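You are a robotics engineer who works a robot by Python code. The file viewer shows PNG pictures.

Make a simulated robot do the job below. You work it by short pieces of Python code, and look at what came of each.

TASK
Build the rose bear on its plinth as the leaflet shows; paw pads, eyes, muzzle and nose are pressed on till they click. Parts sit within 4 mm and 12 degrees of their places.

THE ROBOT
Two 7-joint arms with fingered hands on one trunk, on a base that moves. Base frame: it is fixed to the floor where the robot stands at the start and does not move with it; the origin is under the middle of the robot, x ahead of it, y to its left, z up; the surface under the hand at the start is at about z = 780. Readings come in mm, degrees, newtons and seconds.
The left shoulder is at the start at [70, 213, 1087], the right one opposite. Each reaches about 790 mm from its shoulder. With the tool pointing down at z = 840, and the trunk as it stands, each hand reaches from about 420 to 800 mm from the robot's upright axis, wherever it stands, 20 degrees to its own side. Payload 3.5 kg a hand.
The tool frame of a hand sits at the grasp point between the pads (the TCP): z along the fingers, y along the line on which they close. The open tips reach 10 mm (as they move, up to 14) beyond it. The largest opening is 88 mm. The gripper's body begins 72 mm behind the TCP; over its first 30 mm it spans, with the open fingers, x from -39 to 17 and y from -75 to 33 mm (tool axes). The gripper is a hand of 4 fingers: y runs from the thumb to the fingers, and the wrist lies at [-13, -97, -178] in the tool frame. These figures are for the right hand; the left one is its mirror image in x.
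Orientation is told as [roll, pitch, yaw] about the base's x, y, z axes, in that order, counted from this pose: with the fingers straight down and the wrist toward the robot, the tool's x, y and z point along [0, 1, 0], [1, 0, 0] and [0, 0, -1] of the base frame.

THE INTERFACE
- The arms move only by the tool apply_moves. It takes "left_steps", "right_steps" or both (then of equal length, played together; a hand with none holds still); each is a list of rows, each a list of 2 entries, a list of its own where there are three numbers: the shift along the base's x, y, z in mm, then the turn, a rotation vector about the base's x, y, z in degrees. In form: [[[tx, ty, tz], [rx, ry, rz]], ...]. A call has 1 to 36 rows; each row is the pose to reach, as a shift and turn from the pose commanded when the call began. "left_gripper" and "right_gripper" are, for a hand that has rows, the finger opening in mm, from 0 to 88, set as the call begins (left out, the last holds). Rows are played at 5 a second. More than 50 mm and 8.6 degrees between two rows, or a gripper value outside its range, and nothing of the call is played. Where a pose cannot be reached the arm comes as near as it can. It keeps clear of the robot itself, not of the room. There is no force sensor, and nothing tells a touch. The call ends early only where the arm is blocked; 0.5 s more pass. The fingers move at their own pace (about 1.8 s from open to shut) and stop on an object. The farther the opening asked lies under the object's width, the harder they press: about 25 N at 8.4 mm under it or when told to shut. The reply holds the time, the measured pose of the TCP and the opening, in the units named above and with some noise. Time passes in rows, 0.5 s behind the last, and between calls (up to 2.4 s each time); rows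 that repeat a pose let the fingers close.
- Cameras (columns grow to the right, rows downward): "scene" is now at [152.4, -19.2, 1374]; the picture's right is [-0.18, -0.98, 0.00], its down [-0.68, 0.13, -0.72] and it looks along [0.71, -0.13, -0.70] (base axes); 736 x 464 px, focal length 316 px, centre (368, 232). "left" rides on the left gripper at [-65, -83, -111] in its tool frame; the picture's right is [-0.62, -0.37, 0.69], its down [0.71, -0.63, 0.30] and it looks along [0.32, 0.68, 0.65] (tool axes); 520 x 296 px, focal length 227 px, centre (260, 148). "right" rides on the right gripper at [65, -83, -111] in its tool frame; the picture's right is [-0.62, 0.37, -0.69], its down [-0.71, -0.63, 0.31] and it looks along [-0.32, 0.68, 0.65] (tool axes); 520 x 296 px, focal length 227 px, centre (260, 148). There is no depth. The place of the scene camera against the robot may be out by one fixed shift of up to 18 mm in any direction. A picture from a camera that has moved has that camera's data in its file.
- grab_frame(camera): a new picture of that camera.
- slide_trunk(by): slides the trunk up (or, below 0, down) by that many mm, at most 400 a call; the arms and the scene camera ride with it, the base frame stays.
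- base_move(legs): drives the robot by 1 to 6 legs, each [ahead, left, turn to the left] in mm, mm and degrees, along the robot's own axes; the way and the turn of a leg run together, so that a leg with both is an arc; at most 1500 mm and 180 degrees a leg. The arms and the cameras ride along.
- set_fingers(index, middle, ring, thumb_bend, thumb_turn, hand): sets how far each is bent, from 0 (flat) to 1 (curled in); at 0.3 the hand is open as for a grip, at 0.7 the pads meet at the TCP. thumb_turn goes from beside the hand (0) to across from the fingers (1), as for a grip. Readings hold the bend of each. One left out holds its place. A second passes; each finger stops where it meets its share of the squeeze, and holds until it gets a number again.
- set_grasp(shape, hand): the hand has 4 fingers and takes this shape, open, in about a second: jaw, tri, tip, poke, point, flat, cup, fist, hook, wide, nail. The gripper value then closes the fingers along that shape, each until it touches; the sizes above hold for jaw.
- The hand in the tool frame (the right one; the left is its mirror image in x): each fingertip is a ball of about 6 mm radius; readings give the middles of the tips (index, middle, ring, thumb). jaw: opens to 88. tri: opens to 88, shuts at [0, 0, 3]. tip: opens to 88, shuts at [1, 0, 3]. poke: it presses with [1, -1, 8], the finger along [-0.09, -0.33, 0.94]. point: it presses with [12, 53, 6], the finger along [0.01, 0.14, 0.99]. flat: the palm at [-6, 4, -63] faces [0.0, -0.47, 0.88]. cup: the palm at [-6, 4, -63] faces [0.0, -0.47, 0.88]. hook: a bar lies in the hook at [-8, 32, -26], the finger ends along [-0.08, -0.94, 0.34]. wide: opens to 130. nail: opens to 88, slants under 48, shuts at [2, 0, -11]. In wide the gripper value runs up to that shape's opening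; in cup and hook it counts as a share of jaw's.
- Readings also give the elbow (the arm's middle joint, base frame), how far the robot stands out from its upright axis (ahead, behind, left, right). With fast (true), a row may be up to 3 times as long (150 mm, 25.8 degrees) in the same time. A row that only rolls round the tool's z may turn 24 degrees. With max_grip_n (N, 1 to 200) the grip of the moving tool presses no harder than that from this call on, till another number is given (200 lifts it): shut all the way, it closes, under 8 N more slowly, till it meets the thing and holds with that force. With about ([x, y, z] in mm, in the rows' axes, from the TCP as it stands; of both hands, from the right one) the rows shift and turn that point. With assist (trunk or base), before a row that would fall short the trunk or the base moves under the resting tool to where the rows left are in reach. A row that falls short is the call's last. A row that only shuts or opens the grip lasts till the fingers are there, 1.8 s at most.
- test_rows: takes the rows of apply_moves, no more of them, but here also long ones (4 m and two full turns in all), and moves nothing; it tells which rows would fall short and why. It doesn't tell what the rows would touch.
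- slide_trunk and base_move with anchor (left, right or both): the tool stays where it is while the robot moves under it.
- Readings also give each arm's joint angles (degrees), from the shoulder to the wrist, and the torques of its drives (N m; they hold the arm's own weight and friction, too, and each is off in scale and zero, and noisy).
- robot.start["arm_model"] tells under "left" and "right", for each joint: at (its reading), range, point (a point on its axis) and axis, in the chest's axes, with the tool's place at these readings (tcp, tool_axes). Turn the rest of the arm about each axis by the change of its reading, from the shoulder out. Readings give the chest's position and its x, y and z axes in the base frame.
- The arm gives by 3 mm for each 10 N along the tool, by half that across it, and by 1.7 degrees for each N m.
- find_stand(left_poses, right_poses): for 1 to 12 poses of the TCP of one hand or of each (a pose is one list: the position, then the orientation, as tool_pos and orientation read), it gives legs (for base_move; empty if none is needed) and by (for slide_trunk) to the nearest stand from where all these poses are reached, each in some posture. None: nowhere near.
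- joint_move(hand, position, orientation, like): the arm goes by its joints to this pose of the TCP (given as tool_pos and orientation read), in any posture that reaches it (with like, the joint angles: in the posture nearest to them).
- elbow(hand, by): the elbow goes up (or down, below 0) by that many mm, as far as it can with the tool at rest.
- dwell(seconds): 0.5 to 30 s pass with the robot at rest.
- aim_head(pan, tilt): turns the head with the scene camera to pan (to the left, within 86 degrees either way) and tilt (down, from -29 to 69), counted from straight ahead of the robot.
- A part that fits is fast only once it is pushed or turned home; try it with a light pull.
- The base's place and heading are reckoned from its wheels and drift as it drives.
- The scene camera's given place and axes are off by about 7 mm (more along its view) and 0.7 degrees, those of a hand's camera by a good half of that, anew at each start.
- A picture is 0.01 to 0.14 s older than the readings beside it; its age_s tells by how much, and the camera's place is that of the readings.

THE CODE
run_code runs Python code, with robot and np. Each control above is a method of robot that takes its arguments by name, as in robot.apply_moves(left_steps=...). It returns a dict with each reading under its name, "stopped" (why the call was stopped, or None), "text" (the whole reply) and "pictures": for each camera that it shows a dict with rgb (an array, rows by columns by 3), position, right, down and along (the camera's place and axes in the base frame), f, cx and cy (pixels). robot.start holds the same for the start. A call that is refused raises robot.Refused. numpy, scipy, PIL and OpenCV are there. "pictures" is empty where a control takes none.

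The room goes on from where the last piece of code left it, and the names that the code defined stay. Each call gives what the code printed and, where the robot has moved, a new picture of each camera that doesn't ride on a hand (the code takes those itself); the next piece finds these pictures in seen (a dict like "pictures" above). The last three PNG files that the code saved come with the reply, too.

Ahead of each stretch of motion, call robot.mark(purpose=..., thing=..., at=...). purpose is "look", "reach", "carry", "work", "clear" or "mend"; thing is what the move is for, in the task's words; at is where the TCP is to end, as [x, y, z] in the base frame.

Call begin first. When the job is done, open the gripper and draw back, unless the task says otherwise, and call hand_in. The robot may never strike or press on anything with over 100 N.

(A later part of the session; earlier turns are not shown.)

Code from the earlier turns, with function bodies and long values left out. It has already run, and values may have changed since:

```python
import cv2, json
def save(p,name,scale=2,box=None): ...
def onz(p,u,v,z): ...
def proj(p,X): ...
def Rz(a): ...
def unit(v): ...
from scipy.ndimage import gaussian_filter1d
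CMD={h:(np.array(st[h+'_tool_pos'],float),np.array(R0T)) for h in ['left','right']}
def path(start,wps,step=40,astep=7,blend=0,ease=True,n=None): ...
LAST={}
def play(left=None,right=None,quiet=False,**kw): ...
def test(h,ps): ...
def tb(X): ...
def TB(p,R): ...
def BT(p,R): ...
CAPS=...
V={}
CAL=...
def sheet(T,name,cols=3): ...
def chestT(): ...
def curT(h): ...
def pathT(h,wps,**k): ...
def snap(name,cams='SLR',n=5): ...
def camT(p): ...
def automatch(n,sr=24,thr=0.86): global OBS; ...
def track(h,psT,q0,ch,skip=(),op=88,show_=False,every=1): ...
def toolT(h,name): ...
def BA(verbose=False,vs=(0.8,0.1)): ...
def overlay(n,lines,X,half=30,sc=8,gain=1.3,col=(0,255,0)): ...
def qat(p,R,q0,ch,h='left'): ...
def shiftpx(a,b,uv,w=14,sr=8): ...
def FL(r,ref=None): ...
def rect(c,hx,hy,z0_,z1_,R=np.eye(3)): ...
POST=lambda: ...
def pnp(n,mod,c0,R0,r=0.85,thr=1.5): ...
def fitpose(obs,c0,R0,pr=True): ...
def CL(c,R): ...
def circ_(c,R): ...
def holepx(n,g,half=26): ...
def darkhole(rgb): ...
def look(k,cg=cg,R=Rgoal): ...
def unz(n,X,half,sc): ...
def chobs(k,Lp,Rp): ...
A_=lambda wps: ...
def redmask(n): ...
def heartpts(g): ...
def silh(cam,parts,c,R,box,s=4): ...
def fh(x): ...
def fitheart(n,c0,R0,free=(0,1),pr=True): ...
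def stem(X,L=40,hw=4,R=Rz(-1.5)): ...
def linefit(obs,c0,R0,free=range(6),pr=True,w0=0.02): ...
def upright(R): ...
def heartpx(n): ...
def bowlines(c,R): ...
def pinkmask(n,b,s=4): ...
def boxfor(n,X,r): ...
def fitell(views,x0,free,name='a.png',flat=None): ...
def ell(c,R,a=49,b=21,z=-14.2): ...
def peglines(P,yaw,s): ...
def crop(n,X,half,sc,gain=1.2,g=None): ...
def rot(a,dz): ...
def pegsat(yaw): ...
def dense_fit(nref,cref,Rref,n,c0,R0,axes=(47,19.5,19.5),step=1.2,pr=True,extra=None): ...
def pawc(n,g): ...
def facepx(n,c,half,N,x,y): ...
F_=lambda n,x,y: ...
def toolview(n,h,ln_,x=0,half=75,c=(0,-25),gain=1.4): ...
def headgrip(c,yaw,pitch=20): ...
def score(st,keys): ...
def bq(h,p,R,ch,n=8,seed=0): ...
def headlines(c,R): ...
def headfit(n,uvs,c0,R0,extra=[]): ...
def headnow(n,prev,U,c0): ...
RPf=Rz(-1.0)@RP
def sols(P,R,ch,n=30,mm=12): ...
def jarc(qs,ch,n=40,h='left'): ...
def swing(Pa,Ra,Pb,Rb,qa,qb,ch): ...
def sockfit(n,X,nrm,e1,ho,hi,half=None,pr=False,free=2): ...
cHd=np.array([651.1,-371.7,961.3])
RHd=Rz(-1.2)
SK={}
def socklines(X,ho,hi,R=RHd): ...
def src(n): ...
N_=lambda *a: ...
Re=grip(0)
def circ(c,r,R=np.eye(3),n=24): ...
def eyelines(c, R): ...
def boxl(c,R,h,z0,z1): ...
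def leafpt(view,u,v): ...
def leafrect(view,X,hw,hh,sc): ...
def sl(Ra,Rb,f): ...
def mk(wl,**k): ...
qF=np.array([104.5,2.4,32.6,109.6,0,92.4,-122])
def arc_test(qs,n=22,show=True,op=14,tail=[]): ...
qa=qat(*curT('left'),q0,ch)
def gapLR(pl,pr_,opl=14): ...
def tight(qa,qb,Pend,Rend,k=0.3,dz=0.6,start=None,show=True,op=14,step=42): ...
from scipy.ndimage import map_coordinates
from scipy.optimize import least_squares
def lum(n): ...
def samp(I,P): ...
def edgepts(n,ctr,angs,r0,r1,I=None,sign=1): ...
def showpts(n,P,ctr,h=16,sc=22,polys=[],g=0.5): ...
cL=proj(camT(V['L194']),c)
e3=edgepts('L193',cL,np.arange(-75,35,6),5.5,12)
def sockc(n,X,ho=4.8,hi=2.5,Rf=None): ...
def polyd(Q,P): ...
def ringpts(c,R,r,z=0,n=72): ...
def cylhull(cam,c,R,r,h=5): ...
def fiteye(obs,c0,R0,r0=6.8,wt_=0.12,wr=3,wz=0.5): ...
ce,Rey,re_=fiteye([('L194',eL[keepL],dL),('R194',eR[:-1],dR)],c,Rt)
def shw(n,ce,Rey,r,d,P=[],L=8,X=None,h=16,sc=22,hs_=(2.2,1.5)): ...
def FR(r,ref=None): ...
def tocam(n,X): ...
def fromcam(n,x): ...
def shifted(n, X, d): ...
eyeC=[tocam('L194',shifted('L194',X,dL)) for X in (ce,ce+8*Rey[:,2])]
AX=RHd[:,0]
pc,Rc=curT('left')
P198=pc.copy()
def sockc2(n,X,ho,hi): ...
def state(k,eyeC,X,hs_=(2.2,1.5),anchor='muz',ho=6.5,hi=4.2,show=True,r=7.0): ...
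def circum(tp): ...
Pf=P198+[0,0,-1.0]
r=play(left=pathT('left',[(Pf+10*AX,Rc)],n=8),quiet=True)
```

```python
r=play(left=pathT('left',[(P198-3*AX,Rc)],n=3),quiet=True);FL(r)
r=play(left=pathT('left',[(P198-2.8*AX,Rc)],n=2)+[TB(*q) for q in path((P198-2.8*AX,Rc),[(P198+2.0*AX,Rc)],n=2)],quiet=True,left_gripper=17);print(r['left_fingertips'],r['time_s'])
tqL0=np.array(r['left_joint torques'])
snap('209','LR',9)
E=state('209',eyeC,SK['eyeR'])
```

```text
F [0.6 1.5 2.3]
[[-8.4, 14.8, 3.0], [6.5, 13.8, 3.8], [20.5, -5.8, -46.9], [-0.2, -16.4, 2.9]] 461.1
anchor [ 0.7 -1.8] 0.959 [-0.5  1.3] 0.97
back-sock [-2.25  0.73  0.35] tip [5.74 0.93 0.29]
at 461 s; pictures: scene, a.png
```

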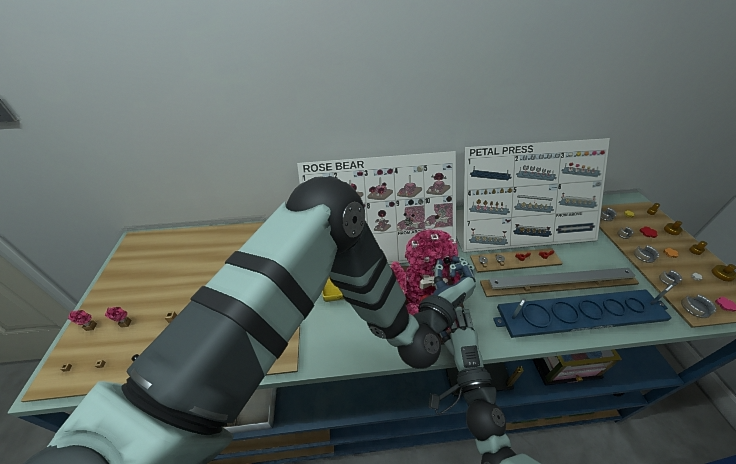

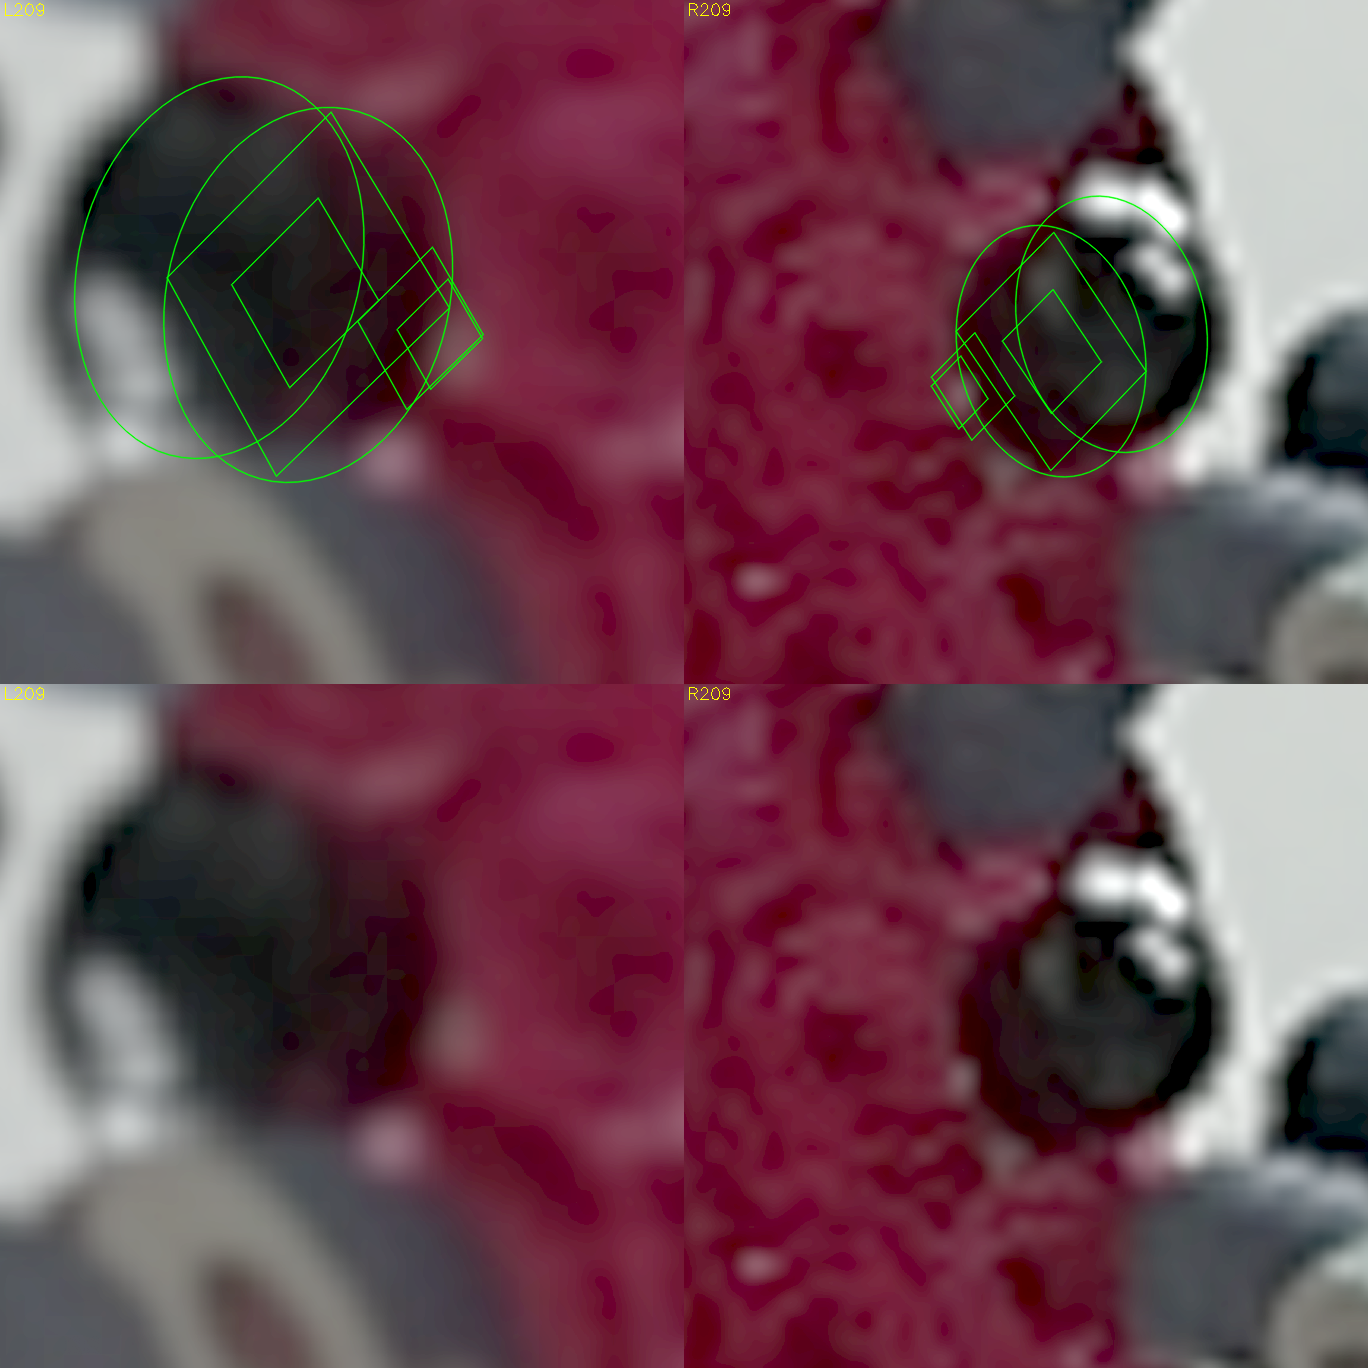

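```python
Pq=P198+[0,-0.6,-0.3]
r=play(left=pathT('left',[(Pq+4.6*AX,Rc)],n=1)*4,quiet=True,left_gripper=0,max_grip_n=3);FL(r);print(r['left_fingertips'],r['time_s'])
snap('210','LR',7)
E=state('210',eyeC,SK['eyeR'],show=False)
tqL0=np.array(r['left_joint torques'])
r=play(left=pathT('left',[(Pq+1.4*AX,Rc)],n=4),quiet=True);FL(r);print(r['left_fingertips'],r['time_s'])
snap('211','LR',7)
E=state('211',eyeC,SK['eyeR'],show=False)
def cmpL(ks,X,cam='L',h=14,sc=14,r=7.0,anchor='muz',ho=6.5,hi=4.2,g=0.45):
    T=[]
    for k in ks:
        n=cam+k;d,s=sockc2(n,SK[anchor],ho,hi);cm=camT(V[n]);R7=RHd@np.array([[0,0,1],[0,-1,0],[1,0,0.]])
        T.append(showpts(n,proj(cm,ringpts(X,R7,r,0,18))+d,proj(cm,X)+d,h,sc,g=g))
    return T
ks=['206','209','210','211']
sheet(cmpL(ks,SK['eyeR'])+cmpL(ks,SK['eyeR'],'R'),'a.png',cols=4)
```

```text
F [0.  0.5 1.9]
[[-7.2, 11.1, 3.4], [7.5, 10.5, 2.5], [20.8, -6.5, -48.6], [-0.6, -10.7, 2.8]] 462.4
anchor [ 0.8 -5.2] 0.957 [0.5 2.7] 0.956
back-sock [ 0.84  0.42 -0.03] tip [ 8.86  0.66 -0.03]
   F [-3.9  0.4  0.1]
[[-7.8, 10.5, 3.7], [6.1, 8.5, 3.1], [21.4, -6.4, -51.4], [-0.6, -10.7, 2.8]] 464.3
anchor [ 0.3 -5.2] 0.972 [0.3 1.5] 0.936
back-sock [-1.68 -0.   -0.38] tip [ 6.34  0.24 -0.4 ]
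at 464 s; pictures: scene, a.png
```

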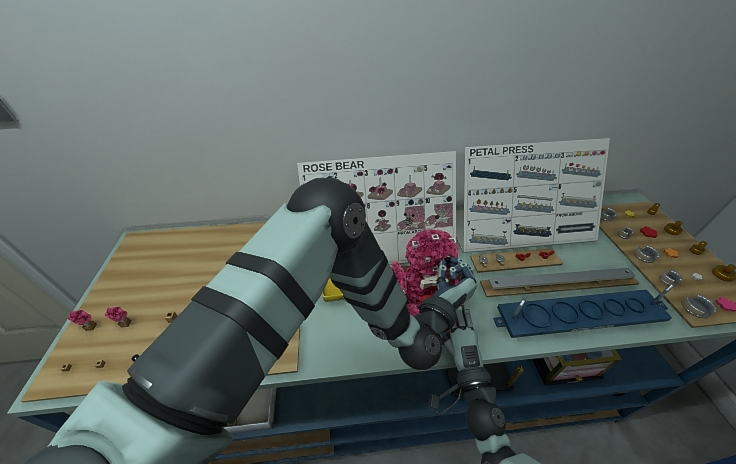

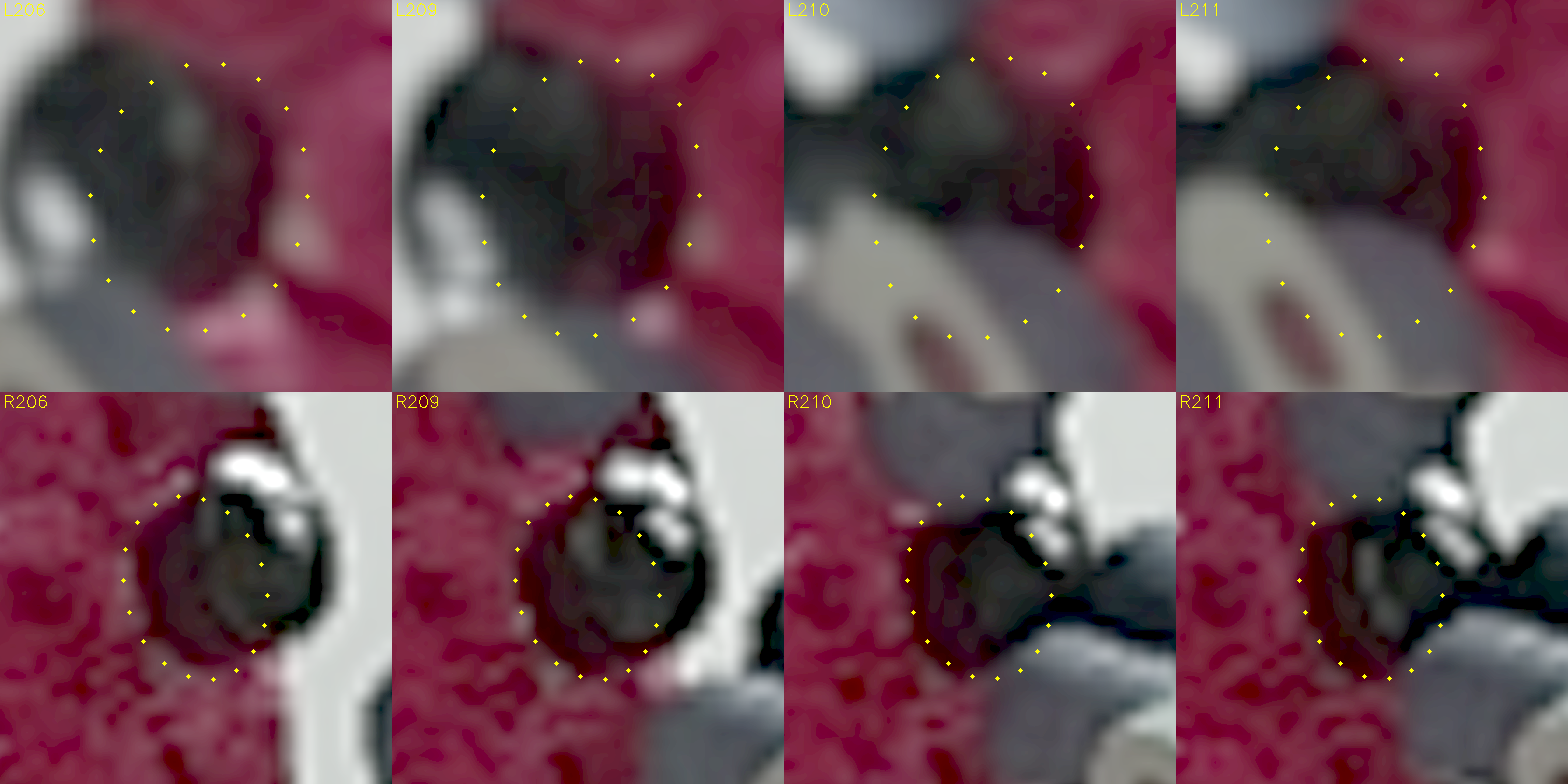

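```python
def planeimg(n,X,half=22,sc=6,d=(0,0)):
    cam=camT(V[n]);a,b=np.meshgrid(np.arange(-half,half,1/sc),np.arange(-half,half,1/sc))
    P=X+a[...,None]*(-RHd[:,1])+b[...,None]*(-RHd[:,2]);uv=(proj(cam,P.reshape(-1,3))+d).reshape(*a.shape,2).astype(np.float32)-0.5
    return cv2.remap(V[n]['rgb'].astype(np.float32),uv[...,0],uv[...,1],cv2.INTER_CUBIC),a,b
def rimcmp(ks,X,r=7.0,half=22,sc=6,cam='L',anchor='muz',ho=6.5,hi=4.2,ang0=135):
    out=[];ref_=None;T=[]
    for k in ks:
        n=cam+k;d,s=sockc2(n,SK[anchor],ho,hi);I,a,b=planeimg(n,X,half,sc,d)
        G=np.log(I[...,0]+10).astype(np.float32);rr=np.hypot(a,b);th=np.degrees(np.arctan2(b,a))
        M=((rr>r+2.5)&(rr<half-4)&(np.abs((th-ang0+180)%360-180)<55)&(I[...,0]>1.5*I[...,1])).astype(np.uint8)
        if ref_ is None: ref_=(G,M);sh=np.zeros(2)
        else:
            best=None
            for dx in range(-14,15):
                for dy in range(-14,15):
                    G2=np.roll(G,(-dy,-dx),(0,1));M2=np.roll(M,(-dy,-dx),(0,1))&ref_[1];m=M2>0
                    c_=np.corrcoef(G2[m],ref_[0][m])[0,1]
                    if best is None or c_>best[0]: best=(c_,dx,dy)
            sh=np.array(best[1:]);I=np.roll(I,(-best[2],-best[1]),(0,1))
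        s_=np.arange(r-4,r+4,0.05);E=[]
        for t in np.radians(ang0+np.arange(-20,21,10)):
            p=map_coordinates(I[...,0],[(s_*np.sin(t)+half)*sc,(s_*np.cos(t)+half)*sc],order=1);E.append(s_[np.argmax(np.gradient(gaussian_filter1d(p,8)))])
        print(n,'texture shift mm',(sh/sc).round(2),'rim',np.round(E,1),np.median(E).round(2))
        t=(np.clip(I*1.3/255,0,1)**0.5*255).astype(np.uint8).copy();cv2.circle(t,(half*sc,half*sc),int(r*sc),(0,255,0),1);cv2.putText(t,n,(3,15),0,0.5,(255,255,0),1);T.append(t)
    return T
sheet(rimcmp(['209','199','201','203','204','206','210','211'],SK['eyeR'],ang0=115),'a.png',cols=4)
```

```text
L209 texture shift mm [0. 0.] rim [6.2 6.4 6.4 6.5 6.6] 6.45
L199 texture shift mm [-0.33  0.5 ] rim [6.7 7.  6.8 6.9 6.9] 6.95
L201 texture shift mm [0. 0.] rim [5.7 5.6 5.5 5.5 5.7] 5.6
L203 texture shift mm [-0.33  0.33] rim [6.7 6.7 6.9 6.9 7. ] 6.9
L204 texture shift mm [0.17 0.  ] rim [5.5 5.6 5.6 5.5 5.3] 5.55
L206 texture shift mm [ 0.17 -0.17] rim [6.3 6.1 5.8 5.8 5.7] 5.85
L210 texture shift mm [-0.67  0.5 ] rim [6.5 6.5 6.5 6.7 6.8] 6.55
L211 texture shift mm [-0.33  0.5 ] rim [6.6 6.6 6.5 6.5 6.5] 6.55
at 464 s; pictures: a.png
```

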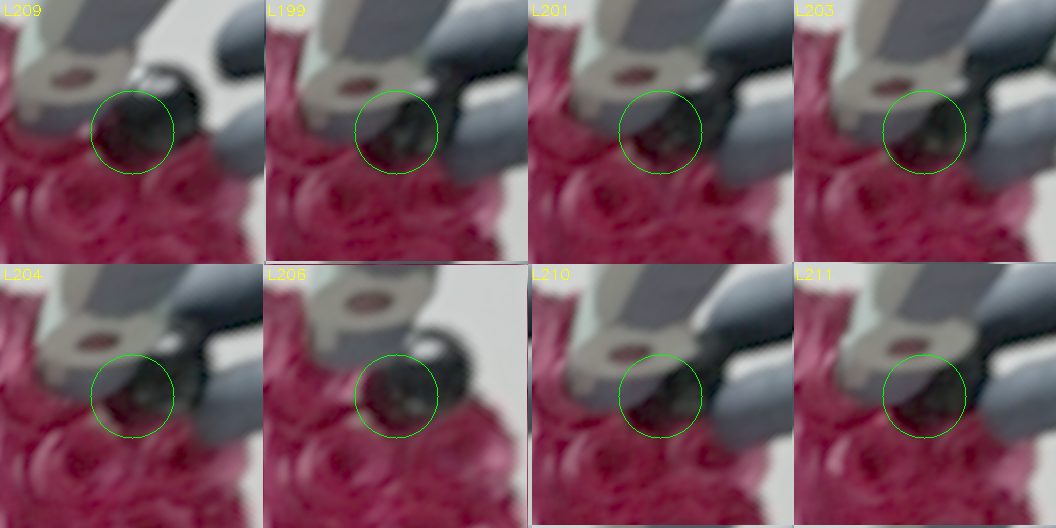

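```python
CAPS['eyeR']=(SK['eyeR']-[4,0,0],SK['eyeR']-[3,0,0],7)
def back_arc(Pg,Rg,qg,hover=36,k=0.25,dz=0.45,Pb=N_(548,-345,980),ret=22,step=42):
    ch=chestT();st=curT('left');qn=np.array(LAST['left_joint angles'])
    qb_=qat(Pb,RPf,qF,ch);qa_=qat(Pg+[0,0,hover],Rg,qg,ch)
    P=jarc([qb_,qa_],ch,11);A0,B0=P[0][0],P[-1][0];wps=[(st[0]-ret*AX,st[1])]
    for i,(p,R) in enumerate(P):
        s=(p[1]-A0[1])/(B0[1]-A0[1]);ln_=A0+(B0-A0)*s
        wps.append((p+(ln_-p)*N_(k,0,dz)+[0,0,18*np.sin(np.pi*i/10)],R))
    wps[-1]=(Pg+[0,0,hover],Rg)
    a=path(st,wps[:1],n=3,ease=False)
    b=path(wps[0],wps[1:],step=step,astep=7.5,blend=0.7)
    c_=path(wps[-1],[(Pg,Rg)],n=4)
    return [TB(*q) for q in a+b+c_],qa_
Ge=N_(551.2,292.8,809.5)
ps,qa=back_arc(Ge,Re,qa)
print(len(ps),qa.round(),test('left',ps).split('\n')[0])
q,m=track('left',[BT(*p) for p in ps],LAST['left_joint angles'],chestT(),op=32,show_=True,every=2);print(m)
```

```text
30 [149.  63. -78.  98. -48.  11. -46.] every row is in reach
0 [ 595. -393.  976.] [ 105.    1.   23.  105.  -25.   88. -138.] 0.0 [('head', -2), ('eyeR', 10)] [('padL', 139)] 174
2 [ 580. -393.  976.] [ 105.    2.   30.  108.   -5.   90. -124.] 0.0 [('head', 13), ('eyeR', 20)] [('padL', 147)] 175
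4 [ 563. -343.  978.] [ 107.    6.   31.  119.    7.   98. -113.] 0.0 [('head', 29), ('eyeR', 37)] [('padL', 172)] 158
6 [ 606. -282.  974.] [ 111.   13.   24.  122.    6.   95. -107.] 0.0 [('head', 21), ('bowtie', 45)] [('armL', 171)] 183
8 [ 649. -215.  969.] [116.  18.  15. 123.   5.  89. -97.] 0.0 [('head', 44), ('armL', 57)] [('armL', 170)] 209
10 [ 681. -141.  964.] [122.  19.   1. 124.   2.  83. -84.] 0.0 [('armL', 98), ('head', 103)] [('table', 187)] 209
12 [701. -63. 957.] [123.  14. -18. 123. -14.  76. -74.] 0.0 [('table', 127), ('tray', 137)] [('front', 195)] 202
14 [707.  17. 947.] [121.  18. -35. 121. -41.  69. -82.] 0.0 [('front', 118), ('table', 133)] [('front', 180)] 214
16 [700.  96. 933.] [129.  36. -40. 118. -46.  56. -88.] 0.0 [('crown', 95), ('front', 111)] [('muz', 177)] 239
18 [678. 169. 914.] [130.  41. -51. 113. -49.  46. -74.] 0.0 [('crown', 76), ('muz', 111)] [('muz', 170)] 246
20 [645. 227. 892.] [132.  48. -60. 108. -50.  36. -63.] 0.0 [('crown', 87), ('table', 93)] [('muz', 178)] 253
22 [602. 267. 869.] [130.  53. -66. 102. -55.  26. -51.] 0.0 [('front', 51), ('ear2', 59)] [('front', 181)] 259
24 [560. 289. 849.] [131.  59. -71.  98. -57.  17. -42.] 0.0 [('front', 27), ('ear2', 51)] [('front', 181)] 263
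26 [551. 293. 838.] [130.  62. -71.  96. -57.  16. -41.] 0.0 [('front', 20), ('table', 41)] [('front', 174)] 264
28 [551. 293. 814.] [126.  65. -64.  93. -55.  17. -41.] 0.0 [('front', 3), ('table', 17)] [('front', 152)] 267
29 [551. 293. 810.] [125.  66. -63.  92. -54.  17. -41.] 0.0 [('front', 2), ('table', 13)] [('front', 148)] 267
[ -0.  17.  -2. 139. 158.]
at 464 s; pictures: scene
```

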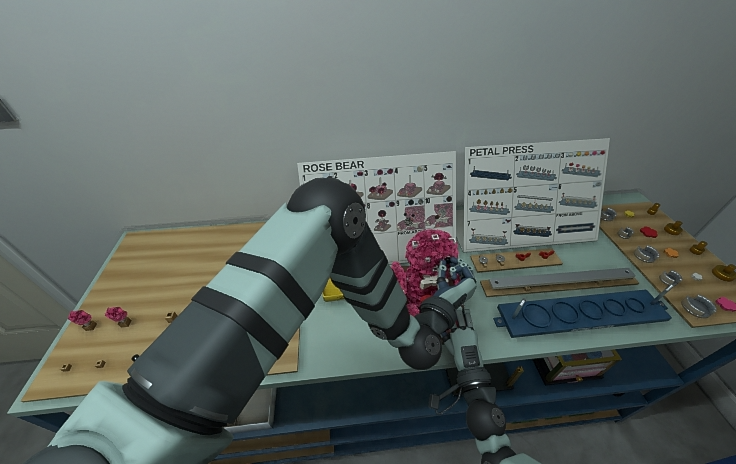

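```python
ps,qa=back_arc(Ge,Re,qa,Pb=N_(537,-342,980))
print(len(ps),test('left',ps).split('\n')[0])
q,m=track('left',[BT(*p) for p in ps[3:24]],LAST['left_joint angles'],chestT(),op=32);print(m)
robot.mark(purpose='clear',thing='eye',at=tb(BT(*ps[2])[0]).round().tolist())
r=play(left=[CMD['left']],quiet=True,left_gripper=20)
robot.mark(purpose='reach',thing='eye',at=tb(Ge).round().tolist())
r=play(left=ps,left_gripper=30)
snap('212','SLR',5)
pt,Rt=toolT('left','L212');print(pt)
e=N_(550.0,293,0)
lines=circ(e+[0,0,803],7)+circ(e+[0,0,808.5],7)+rect(e,6,6,789.5,803)
for tp in r['left_fingertips']:
    c=pt+Rt@np.array(tp);lines+=circ(c,6)
sheet([overlay('L212',lines,e+[0,0,803],half=45,sc=10,gain=1.8)],'a.png',cols=1)
save(V['R212'],'b.png',scale=2)
```

```text
30 every row is in reach
[ -0.  15.  26. 159. 149.]
left pos [579.9 225.2 809.7] rpy [0.1, -0.2, -6.8] err [ 0.2  -0.82  0.2 ] [ 0.08 -0.21 -0.  ] open 32.0 
  q [138.4, 68.2, -69.0, 93.7, -48.5, 13.9, -45.7] elb [447.1, 154.0, 1243.9] tq [2.49, -12.12, -2.1, -1.51, -0.72, 0.28, 0.12]
  t 473.6 chest [38.8, -154.0, 1187.9] base [39.6, -160.2, -37.8]
[551.03 292.33 809.13]
at 474 s; pictures: scene, a.png, b.png
```

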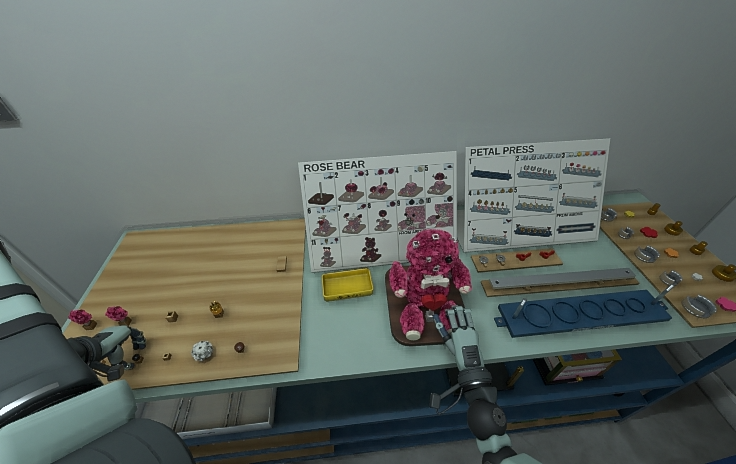

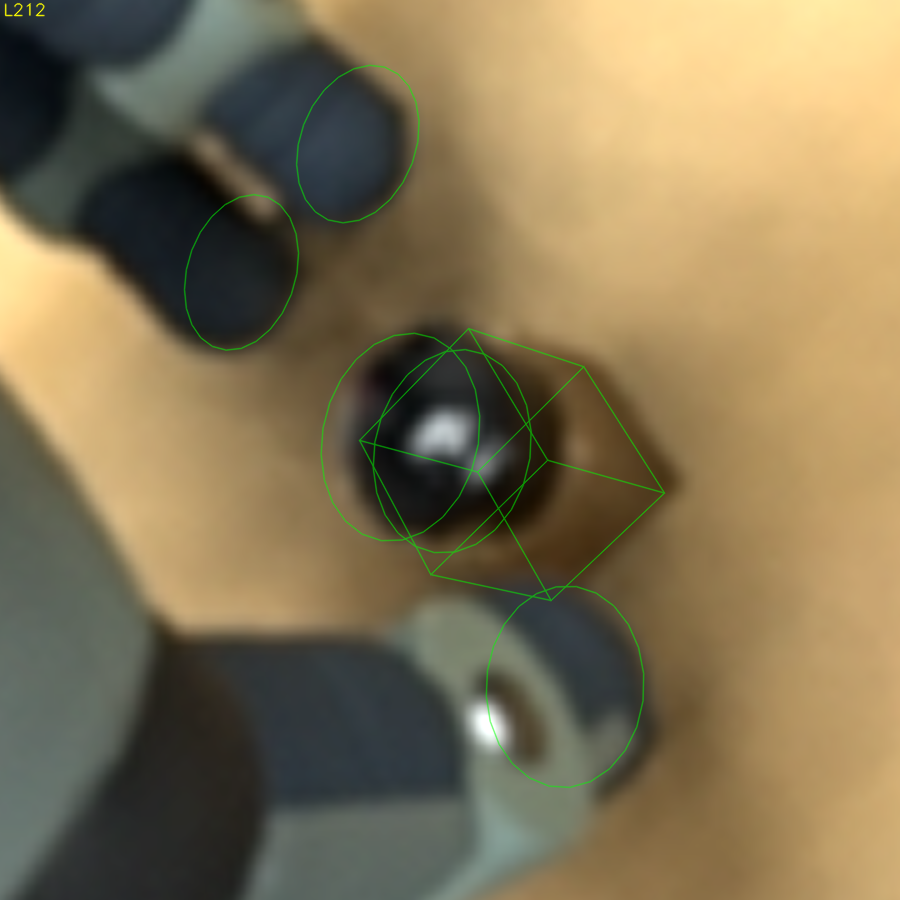

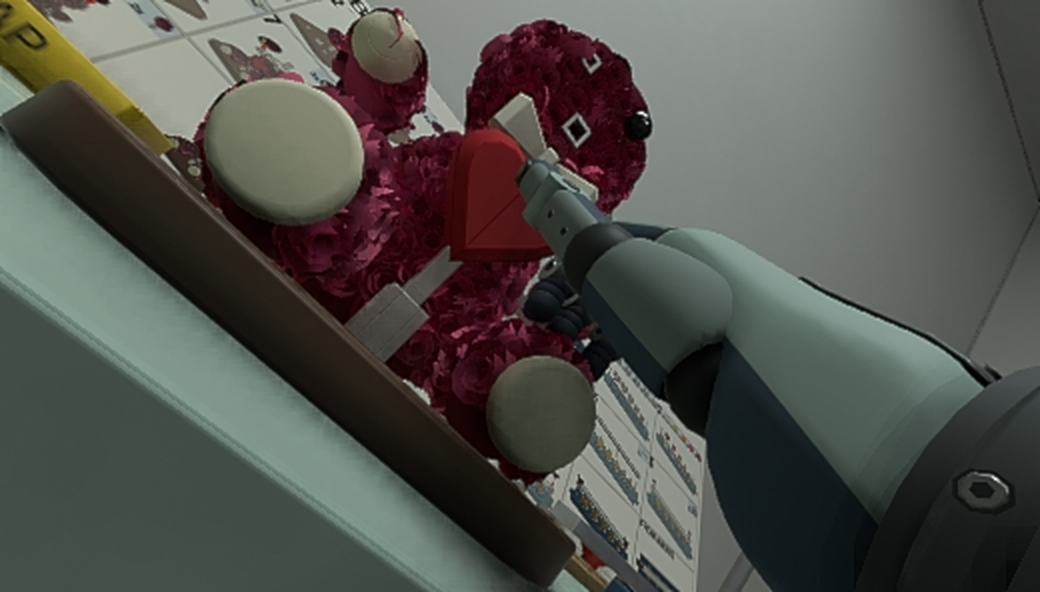

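```python
for n,e,uv in [('L190',N_(549.5,232.3,803),(410,425)),('L212',N_(550,293,803),(438,432))]:
    X=onz(camT(V[n]),*unz(n,e,45,10)(*uv),807.5);print(X,X-toolT('left',n)[0])
FR(r);print(r['right_fingertips'],toolT('right','R212')[0],sockc2('R212',SK['muz'],6.5,4.2))
automatch('R212');automatch('S212');BA();print(CAL['view'].get('R212'),sockc2('R212',SK['muz'],6.5,4.2))
```

```text
[550.21 231.65 807.5 ] [-0.75  1.75 -2.52]
[548.63 290.74 807.5 ] [-2.4  -1.59 -1.63]
   FR [  1.6  -0.3 -25. ] [-0.44 -0.22  0.57 -0.22 -0.16 -0.11 -0.26]
[[6.8, 27.6, -14.4], [-8.9, 31.0, -9.5], [-23.0, 26.2, -13.6], [41.1, 41.1, -34.7]] [ 556.12 -406.81  815.98] (array([-0.6,  2.6]), np.float64(0.97))
R212 15 13 shift px [-0.42  0.44]
S212 197 191 shift px [ 0.29 -0.3 ]
[-0.43 -0.01  0.31  0.02 -0.06  0.01] (array([0.1, 2.1]), np.float64(0.967))
at 474 s; pictures: none, as the robot has not moved
```

```python
Ge=Ge+[-1.2,-1.6,0]
r=play(left=pathT('left',[(Ge,Re)],n=1)*5,left_gripper=0,max_grip_n=12,quiet=True)
print(r['left_fingertips'],circum(r['left_fingertips']),r['time_s'])
snap('213','L',5)
robot.mark(purpose='carry',thing='eye',at=tb(N_(585,-350,977)).round().tolist())
r=play(left=pathT('left',[(Ge+[-0.3,0,24],Re)],n=4),quiet=True)
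print(r['left_fingertips'],circum(r['left_fingertips']),r['time_s'])
snap('214','L',9)
sheet([showpts(n,[],cL,18,14,g=0.6) for n in['L191','L193','L213','L214']],'a.png',cols=2)
```

```text
[[-8.1, 9.1, 3.1], [6.4, 7.4, 3.2], [20.4, -6.0, -47.4], [-0.1, -12.1, 2.3]] (array([-1.9 , -0.67]), np.float64(11.572012660494494)) 475.1
[[-7.1, 10.1, 4.1], [8.1, 6.1, 3.2], [21.3, -5.3, -53.8], [0.3, -11.0, 2.3]] (array([-1.58,  0.19]), np.float64(11.344742929931279)) 476.2
at 476 s; pictures: scene, a.png
```

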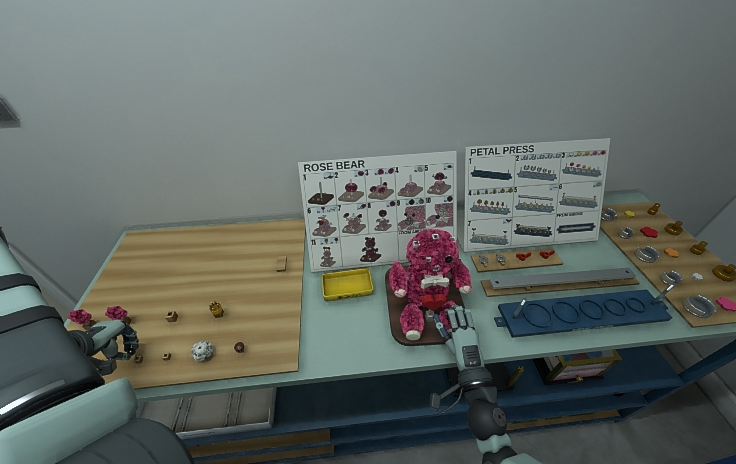

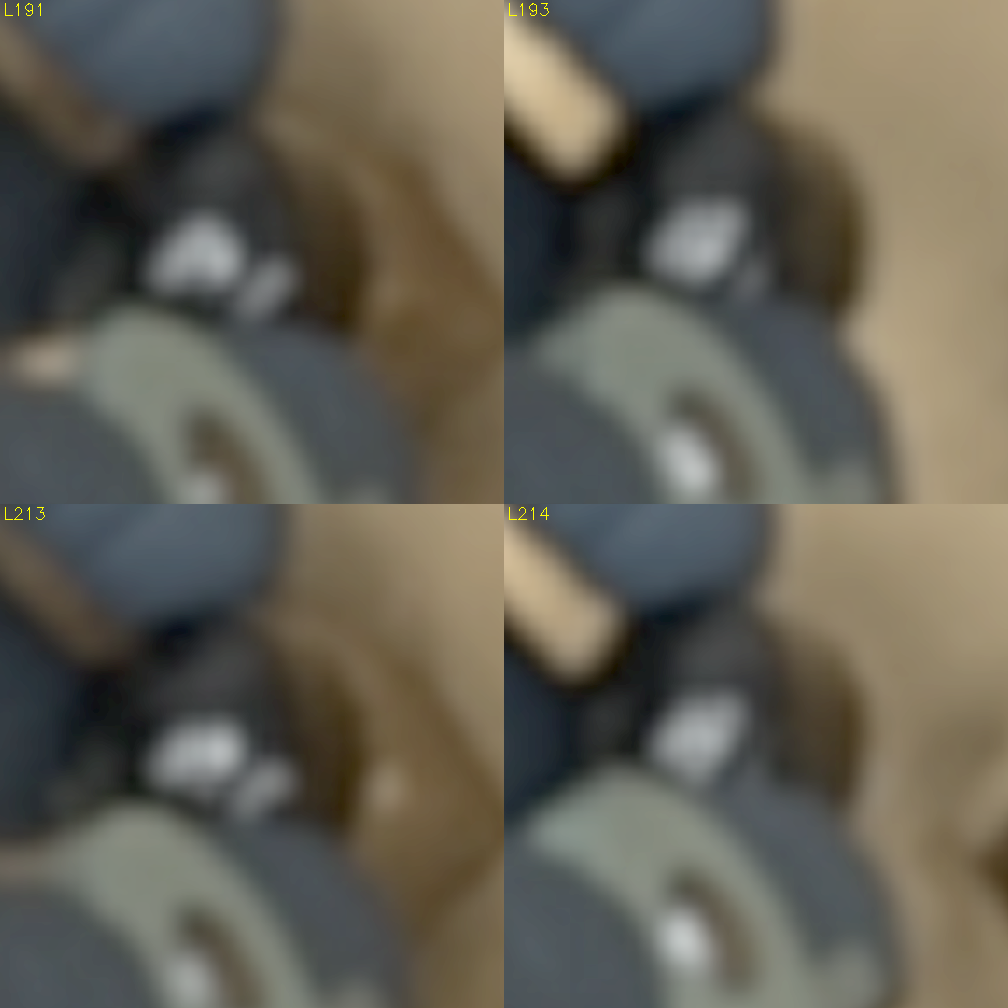

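```python
ch=chestT()
Pi=N_(580,-349.8,977)
qa=qat(*curT('left'),np.array(LAST['left_joint angles']),ch);qb=qat(N_(545,-322,980),RPf,qF,ch)
ps=tight(qa,qb,Pi,RPf,0.25,0.45)
print(len(ps),test('left',ps).split('\n')[0])
q,m=track('left',[BT(*p) for p in ps],LAST['left_joint angles'],ch,op=14,show_=True,every=3);print(m)
```

```text
22 every row is in reach
0 [563. 284. 838.] [131.  60. -69.  99. -55.  19. -45.] 0.0 [('front', 14), ('table', 42)] [('front', 169)] 263
3 [630. 231. 862.] [130.  52. -57. 106. -50.  35. -62.] 0.0 [('table', 65), ('front', 68)] [('muz', 159)] 258
6 [677. 141. 889.] [126.  44. -43. 114. -47.  51. -81.] 0.0 [('crown', 46), ('front', 90)] [('muz', 144)] 251
9 [694.  28. 913.] [ 123.   45.  -22.  119.  -51.   64. -116.] 0.0 [('front', 93), ('table', 107)] [('front', 153)] 252
12 [681. -88. 934.] [ 110.   15.  -22.  120.  -73.   83. -127.] 0.0 [('table', 102), ('tray', 111)] [('table', 170)] 213
15 [ 640. -197.  952.] [ 113.    4.   -6.  123.  -41.   93. -116.] 0.0 [('armL', 52), ('head', 62)] [('table', 165)] 184
18 [ 575. -293.  972.] [ 111.    4.   18.  124.   -7.  100. -113.] 0.0 [('head', 41), ('collar', 53)] [('table', 173)] 156
21 [ 580. -350.  977.] [ 108.    3.   27.  115.    8.   94. -110.] 0.0 [('head', 13), ('eyeR', 26)] [('padL', 158)] 176
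[ -0.  10.  13. 144. 153.]
at 476 s; pictures: scene
```

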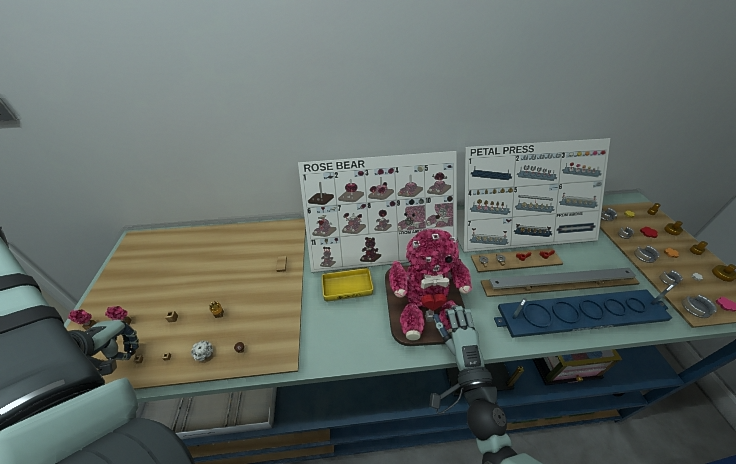

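```python
ps=tight(qa,qb,Pi,RPf,0.25,0.35)
t=test('left',ps);assert t.startswith('every'),t
robot.mark(purpose='carry',thing='eye',at=tb(Pi).round().tolist())
r=play(left=ps);FR(r);tqL0=np.array(r['left_joint torques'])
print(r['left_fingertips'])
snap('215','SLR',9)
for n in ['S215','R215','L215']: automatch(n)
BA()
for n in ['L215','R215']: print(n,CAL['view'].get(n),sockc2(n,SK['muz'],6.5,4.2),sockc2(n,SK['eyeL'],4.8,2.5))
save(V['L215'],'b.png',scale=2)
E=state('215',eyeC,SK['eyeL'],show=False)
dl=sockc2('L215',SK['muz'],6.5,4.2)[0];dr=sockc2('R215',SK['muz'],6.5,4.2)[0]
sheet([shw(n,E[0],Rey,7,d,X=SK['eyeL'],h=32,sc=11) for n,d in(('L215',dl),('R215',dr))],'a.png',cols=2)
```

```text
left pos [ 532.4 -415.8  977.6] rpy [90.3, -0.2, -97.8] err [ 0.12 -0.31  0.6 ] [-0.24 -0.27 -0.  ] open 7.2 
  q [110.8, -8.0, 9.1, 115.0, -36.9, 96.3, -132.4] elb [418.7, -245.6, 1265.5] tq [13.0, 1.01, 0.42, -0.46, -0.45, 0.55, 0.11]
  t 481.8 chest [37.5, -158.0, 1187.9] base [39.6, -160.3, -37.8]
   FR [  1.5  -0.1 -25.3] [-0.39 -0.19  0.5  -0.23 -0.13 -0.17 -0.17]
[[-7.1, 10.1, 4.1], [7.8, 5.4, 3.2], [20.6, -2.5, -54.1], [-0.9, -9.9, 2.5]]
S215 92 91 shift px [ 0.24 -0.29]
R215 15 13 shift px [-0.13 -0.5 ]
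L215 38 32 shift px [ 1.04 -0.16]
L215 [ 1.3  -0.65  0.97  0.03 -0.03 -0.01] (array([-0.3, -2.3]), np.float64(0.951)) (array([-1.3, -2.7]), np.float64(0.864))
R215 [-0.14 -0.23 -0.31  0.02  0.01 -0.04] (array([0.5, 2.5]), np.float64(0.952)) (array([1.3, 1.9]), np.float64(0.529))
anchor [-0.3 -2.3] 0.951 [0.5 2.5] 0.952
back-sock [-24.7    1.5    1.13] tip [-16.69   1.72   1.06]
at 482 s; pictures: scene, b.png, a.png
```

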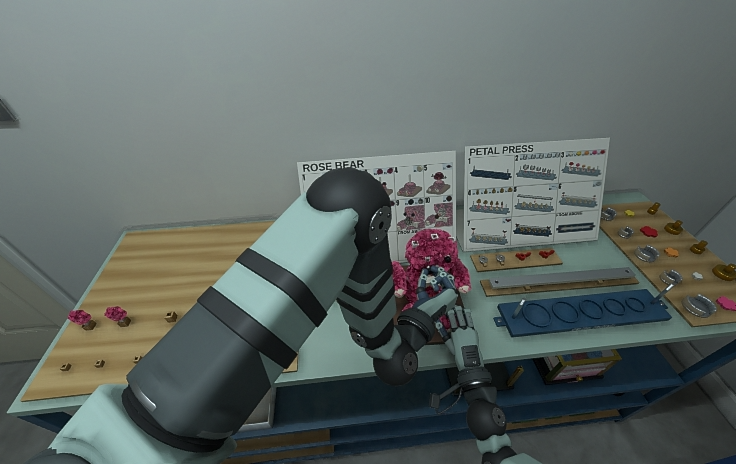

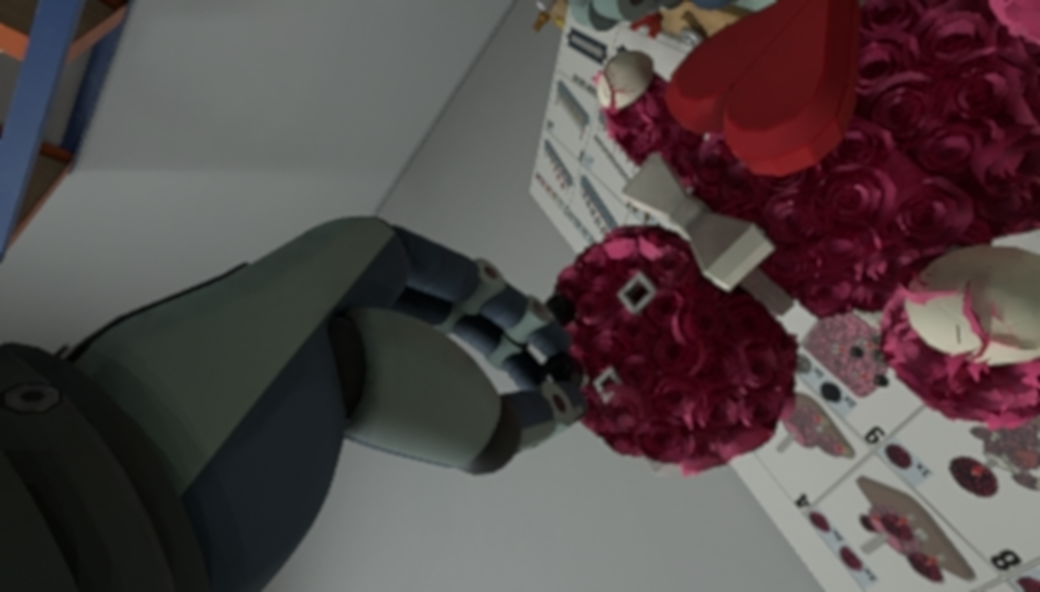

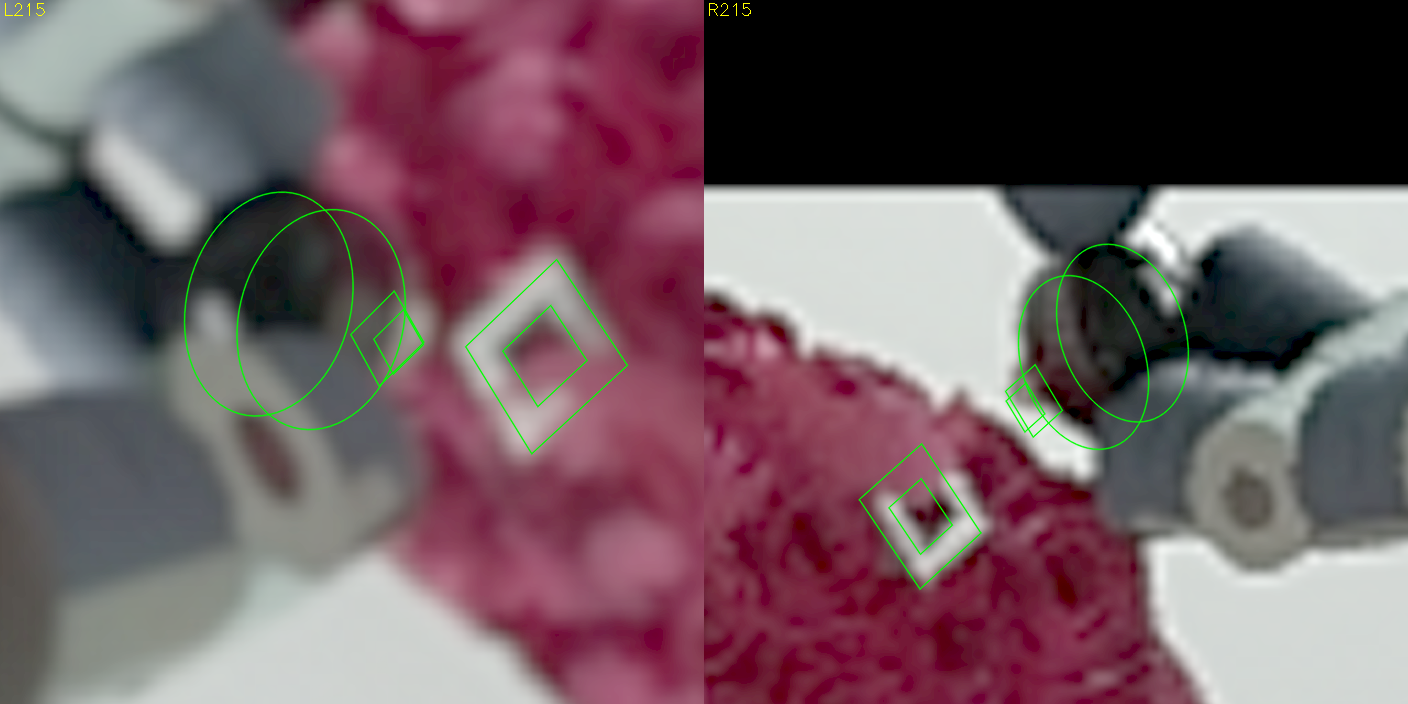

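```python
SK0={k:v.copy() for k,v in SK.items()};RHd0=RHd.copy()
loc={'muz':N_(-37,0,-14.4),'eyeR':N_(-37,-21,16.6),'eyeL':N_(-37,21,16.6)}
def headfit(ks,names=('muz','eyeL'),c0=None):
    obs=[]
    for n in ks:
        for nm in names:
            ho,hi=(6.5,4.2) if nm=='muz' else (4.8,2.5)
            d,s=sockc2(n,SK[nm],ho,hi)
            if s>0.5: obs.append((n,nm,proj(camT(V[n]),SK[nm])+d,s))
    def res(x):
        R=Rz(x[3]);c=N_(651.1,-371.7,960.5)+x[:3]
        return np.r_[np.concatenate([(proj(camT(V[n]),c+R@loc[nm])-uv)*(s**2)/0.4 for n,nm,uv,s in obs]),x[0]/1.5,x[1]/1.5,x[2]/0.7]
    s=least_squares(res,np.zeros(4));print('head',s.x.round(2),'res',s.fun.round(1),'sd',np.sqrt(np.diag(np.linalg.inv(s.jac.T@s.jac))).round(2));return s.x
headfit(['L194','R194'],('muz','eyeL','eyeR'))
x=headfit(['L215','R215'])
def planeB(n,X,half=60,sc=5):
    cam=camT(V[n]);a,b=np.meshgrid(np.arange(-half,half,1/sc),np.arange(-half,half,1/sc))
    P=X+a[...,None]*N_(0,-1,0)+b[...,None]*N_(-1,0,0);uv=(proj(cam,P.reshape(-1,3))).reshape(*a.shape,2).astype(np.float32)-0.5
    t=np.clip(cv2.remap(V[n]['rgb'].astype(np.float32),uv[...,0],uv[...,1],cv2.INTER_CUBIC)*1.4,0,255).astype(np.uint8);cv2.putText(t,n,(3,15),0,0.5,(255,255,0),1);return t
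for nm,X in [('padL',(520,-321,817)),('heart',(573,-371,880)),('pawL',(590,-298,892)),('pawR',(585,-445,892)),('tie',(595,-372,912)),('crownsock',(651,-372,1009)),('earL',(651,-331,995)),('earR',(651,-413,995)),('plinthFL',(525,-290,797))]:
    u,v=proj(camT(V['S189']),N_(*X));d,s=shiftpx('S189','S212',(u,v),6,5);d0=proj(camT(V['S212']),N_(*X))-[u,v];print(nm,None if d is None else (d-d0).round(2),s)
```

```text
head [ 0.16 -0.3  -0.45 -0.49] res [-0.1  0.3  0.6 -0.2  0.6  0.3  1.1  0.2  0.4 -0.3  0.1 -0.2 -0.6] sd [0.64 0.88 0.3  1.33]
head [ 0.7  -0.28 -0.64  2.43] res [-0.3  0.4 -0.1 -0.2  0.  -0.  -0.1 -0.2  0.5 -0.2 -0.9] sd [0.61 1.04 0.31 1.53]
padL [-0.38 -0.56] 0.98
heart [-0.51 -0.7 ] 0.77
pawL [ 0.33 -0.32] 0.93
pawR [-0.13 -0.34] 0.89
tie [-0.42 -0.56] 0.93
crownsock [-0.09 -0.61] 0.77
earL [0.17 0.16] 0.83
earR [-0.22 -0.8 ] 0.84
plinthFL [ 0.06 -0.3 ] 0.94
at 482 s; pictures: none, as the robot has not moved
```

```python
def sethead(x):
    global RHd,cHd
    RHd=Rz(x[3]);cHd=N_(651.1,-371.7,960.5)+x[:3]
    for k in loc: SK[k]=cHd+RHd@loc[k]
sethead(x)
for n in ['L215','R215']: print(n,sockc2(n,SK['muz'],6.5,4.2),sockc2(n,SK['eyeL'],4.8,2.5))
E=state('215',eyeC,SK['eyeL'],show=False)
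cR=proj(camT(V['R215']),E[0]);eR=edgepts('R215',cR+[0.5,-1],np.r_[np.arange(92,118,6),np.arange(160,235,6)],4.5,10)
eL=edgepts('L214',cL,np.arange(-75,35,6),5.5,12);print('rim vs first eye',(eL-e3).mean(0),np.round(np.linalg.norm(eL-cL,axis=1)-np.linalg.norm(e3-cL,axis=1),1))
sheet([shw('L215',E[0],Rey,7.2,N_(0,0),X=SK['eyeL'],h=28,sc=12),shw('R215',E[0],Rey,7.2,N_(0,0),eR,X=SK['eyeL'],h=16,sc=21)],'a.png',cols=2)
```

```text
L215 (array([ 0.1, -0.1]), np.float64(0.953)) (array([-0. ,  0.2]), np.float64(0.825))
R215 (array([0., 0.]), np.float64(0.921)) (array([0.1, 0.4]), np.float64(0.583))
anchor [ 0.1 -0.1] 0.953 [0. 0.] 0.921
back-sock [-24.32   2.37   0.96] tip [-16.33   2.55   0.87]
rim vs first eye [-0.03 -0.09] [ 0.3  0.2  0.1  0.3  0.2  0.2  0.2  0.3  0.1 -0.  -0.  -0.1 -0.1 -0.2 -0.3 -0.3 -0.3 -0.3 -0.1]
at 482 s; pictures: a.png
```

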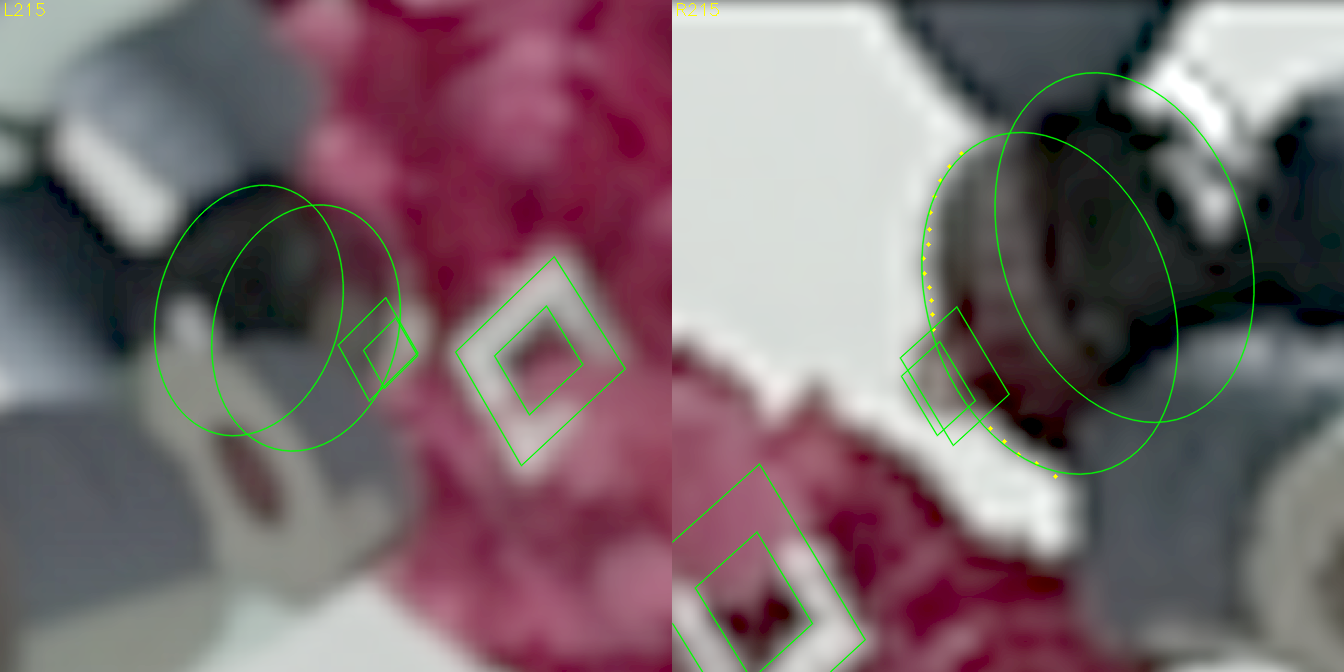

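```python
pc,Rc=curT('left');AX=Rz(1.5)[:,0]
robot.mark(purpose='work',thing='eye',at=tb(N_(604,-352,976)).round().tolist())
r=play(left=pathT('left',[(pc+[12.3,-2.5,-0.7],Rc)],n=4),quiet=True);tqL0=np.array(r['left_joint torques']);print(r['left_fingertips'])
snap('216','LR',9)
def state2(k,eyeC,nm,r=7.2,h=20,sc=17,anchors=(('muz',6.5,4.2),)):
    D={}
    for c_ in 'LR':
        ds=[sockc2(c_+k,SK[a],ho,hi) for a,ho,hi in anchors];print(c_,ds);D[c_]=ds[0][0]
    E=[shifted('L'+k,fromcam('L'+k,x),-D['L']) for x in eyeC];X=SK[nm];print('back-sock',E[0]-X,'tip',E[1]-X)
    ax_=unit(E[1]-E[0]);R7=np.c_[unit(np.cross(Rey[:,1],ax_)),Rey[:,1],ax_]
    T=[shw(c_+k,E[0],R7,r,D[c_],X=X,h=h,sc=sc) for c_ in 'LR']+[showpts(c_+k,[],proj(camT(V[c_+k]),E[0]+3*ax_),h,sc) for c_ in 'LR']
    sheet(T,'a.png',cols=2);return E
E=state2('216',eyeC,'eyeL')
```

```text
[[-7.1, 10.1, 4.1], [7.8, 5.4, 3.2], [20.6, -2.5, -54.1], [0.5, -11.3, 1.9]]
L [(array([ 1. , -1.2]), np.float64(0.943))]
R [(array([0.7, 0.1]), np.float64(0.9))]
back-sock [-13.07   1.48   0.71] tip [-5.09  1.66  0.63]
at 483 s; pictures: scene, a.png
```

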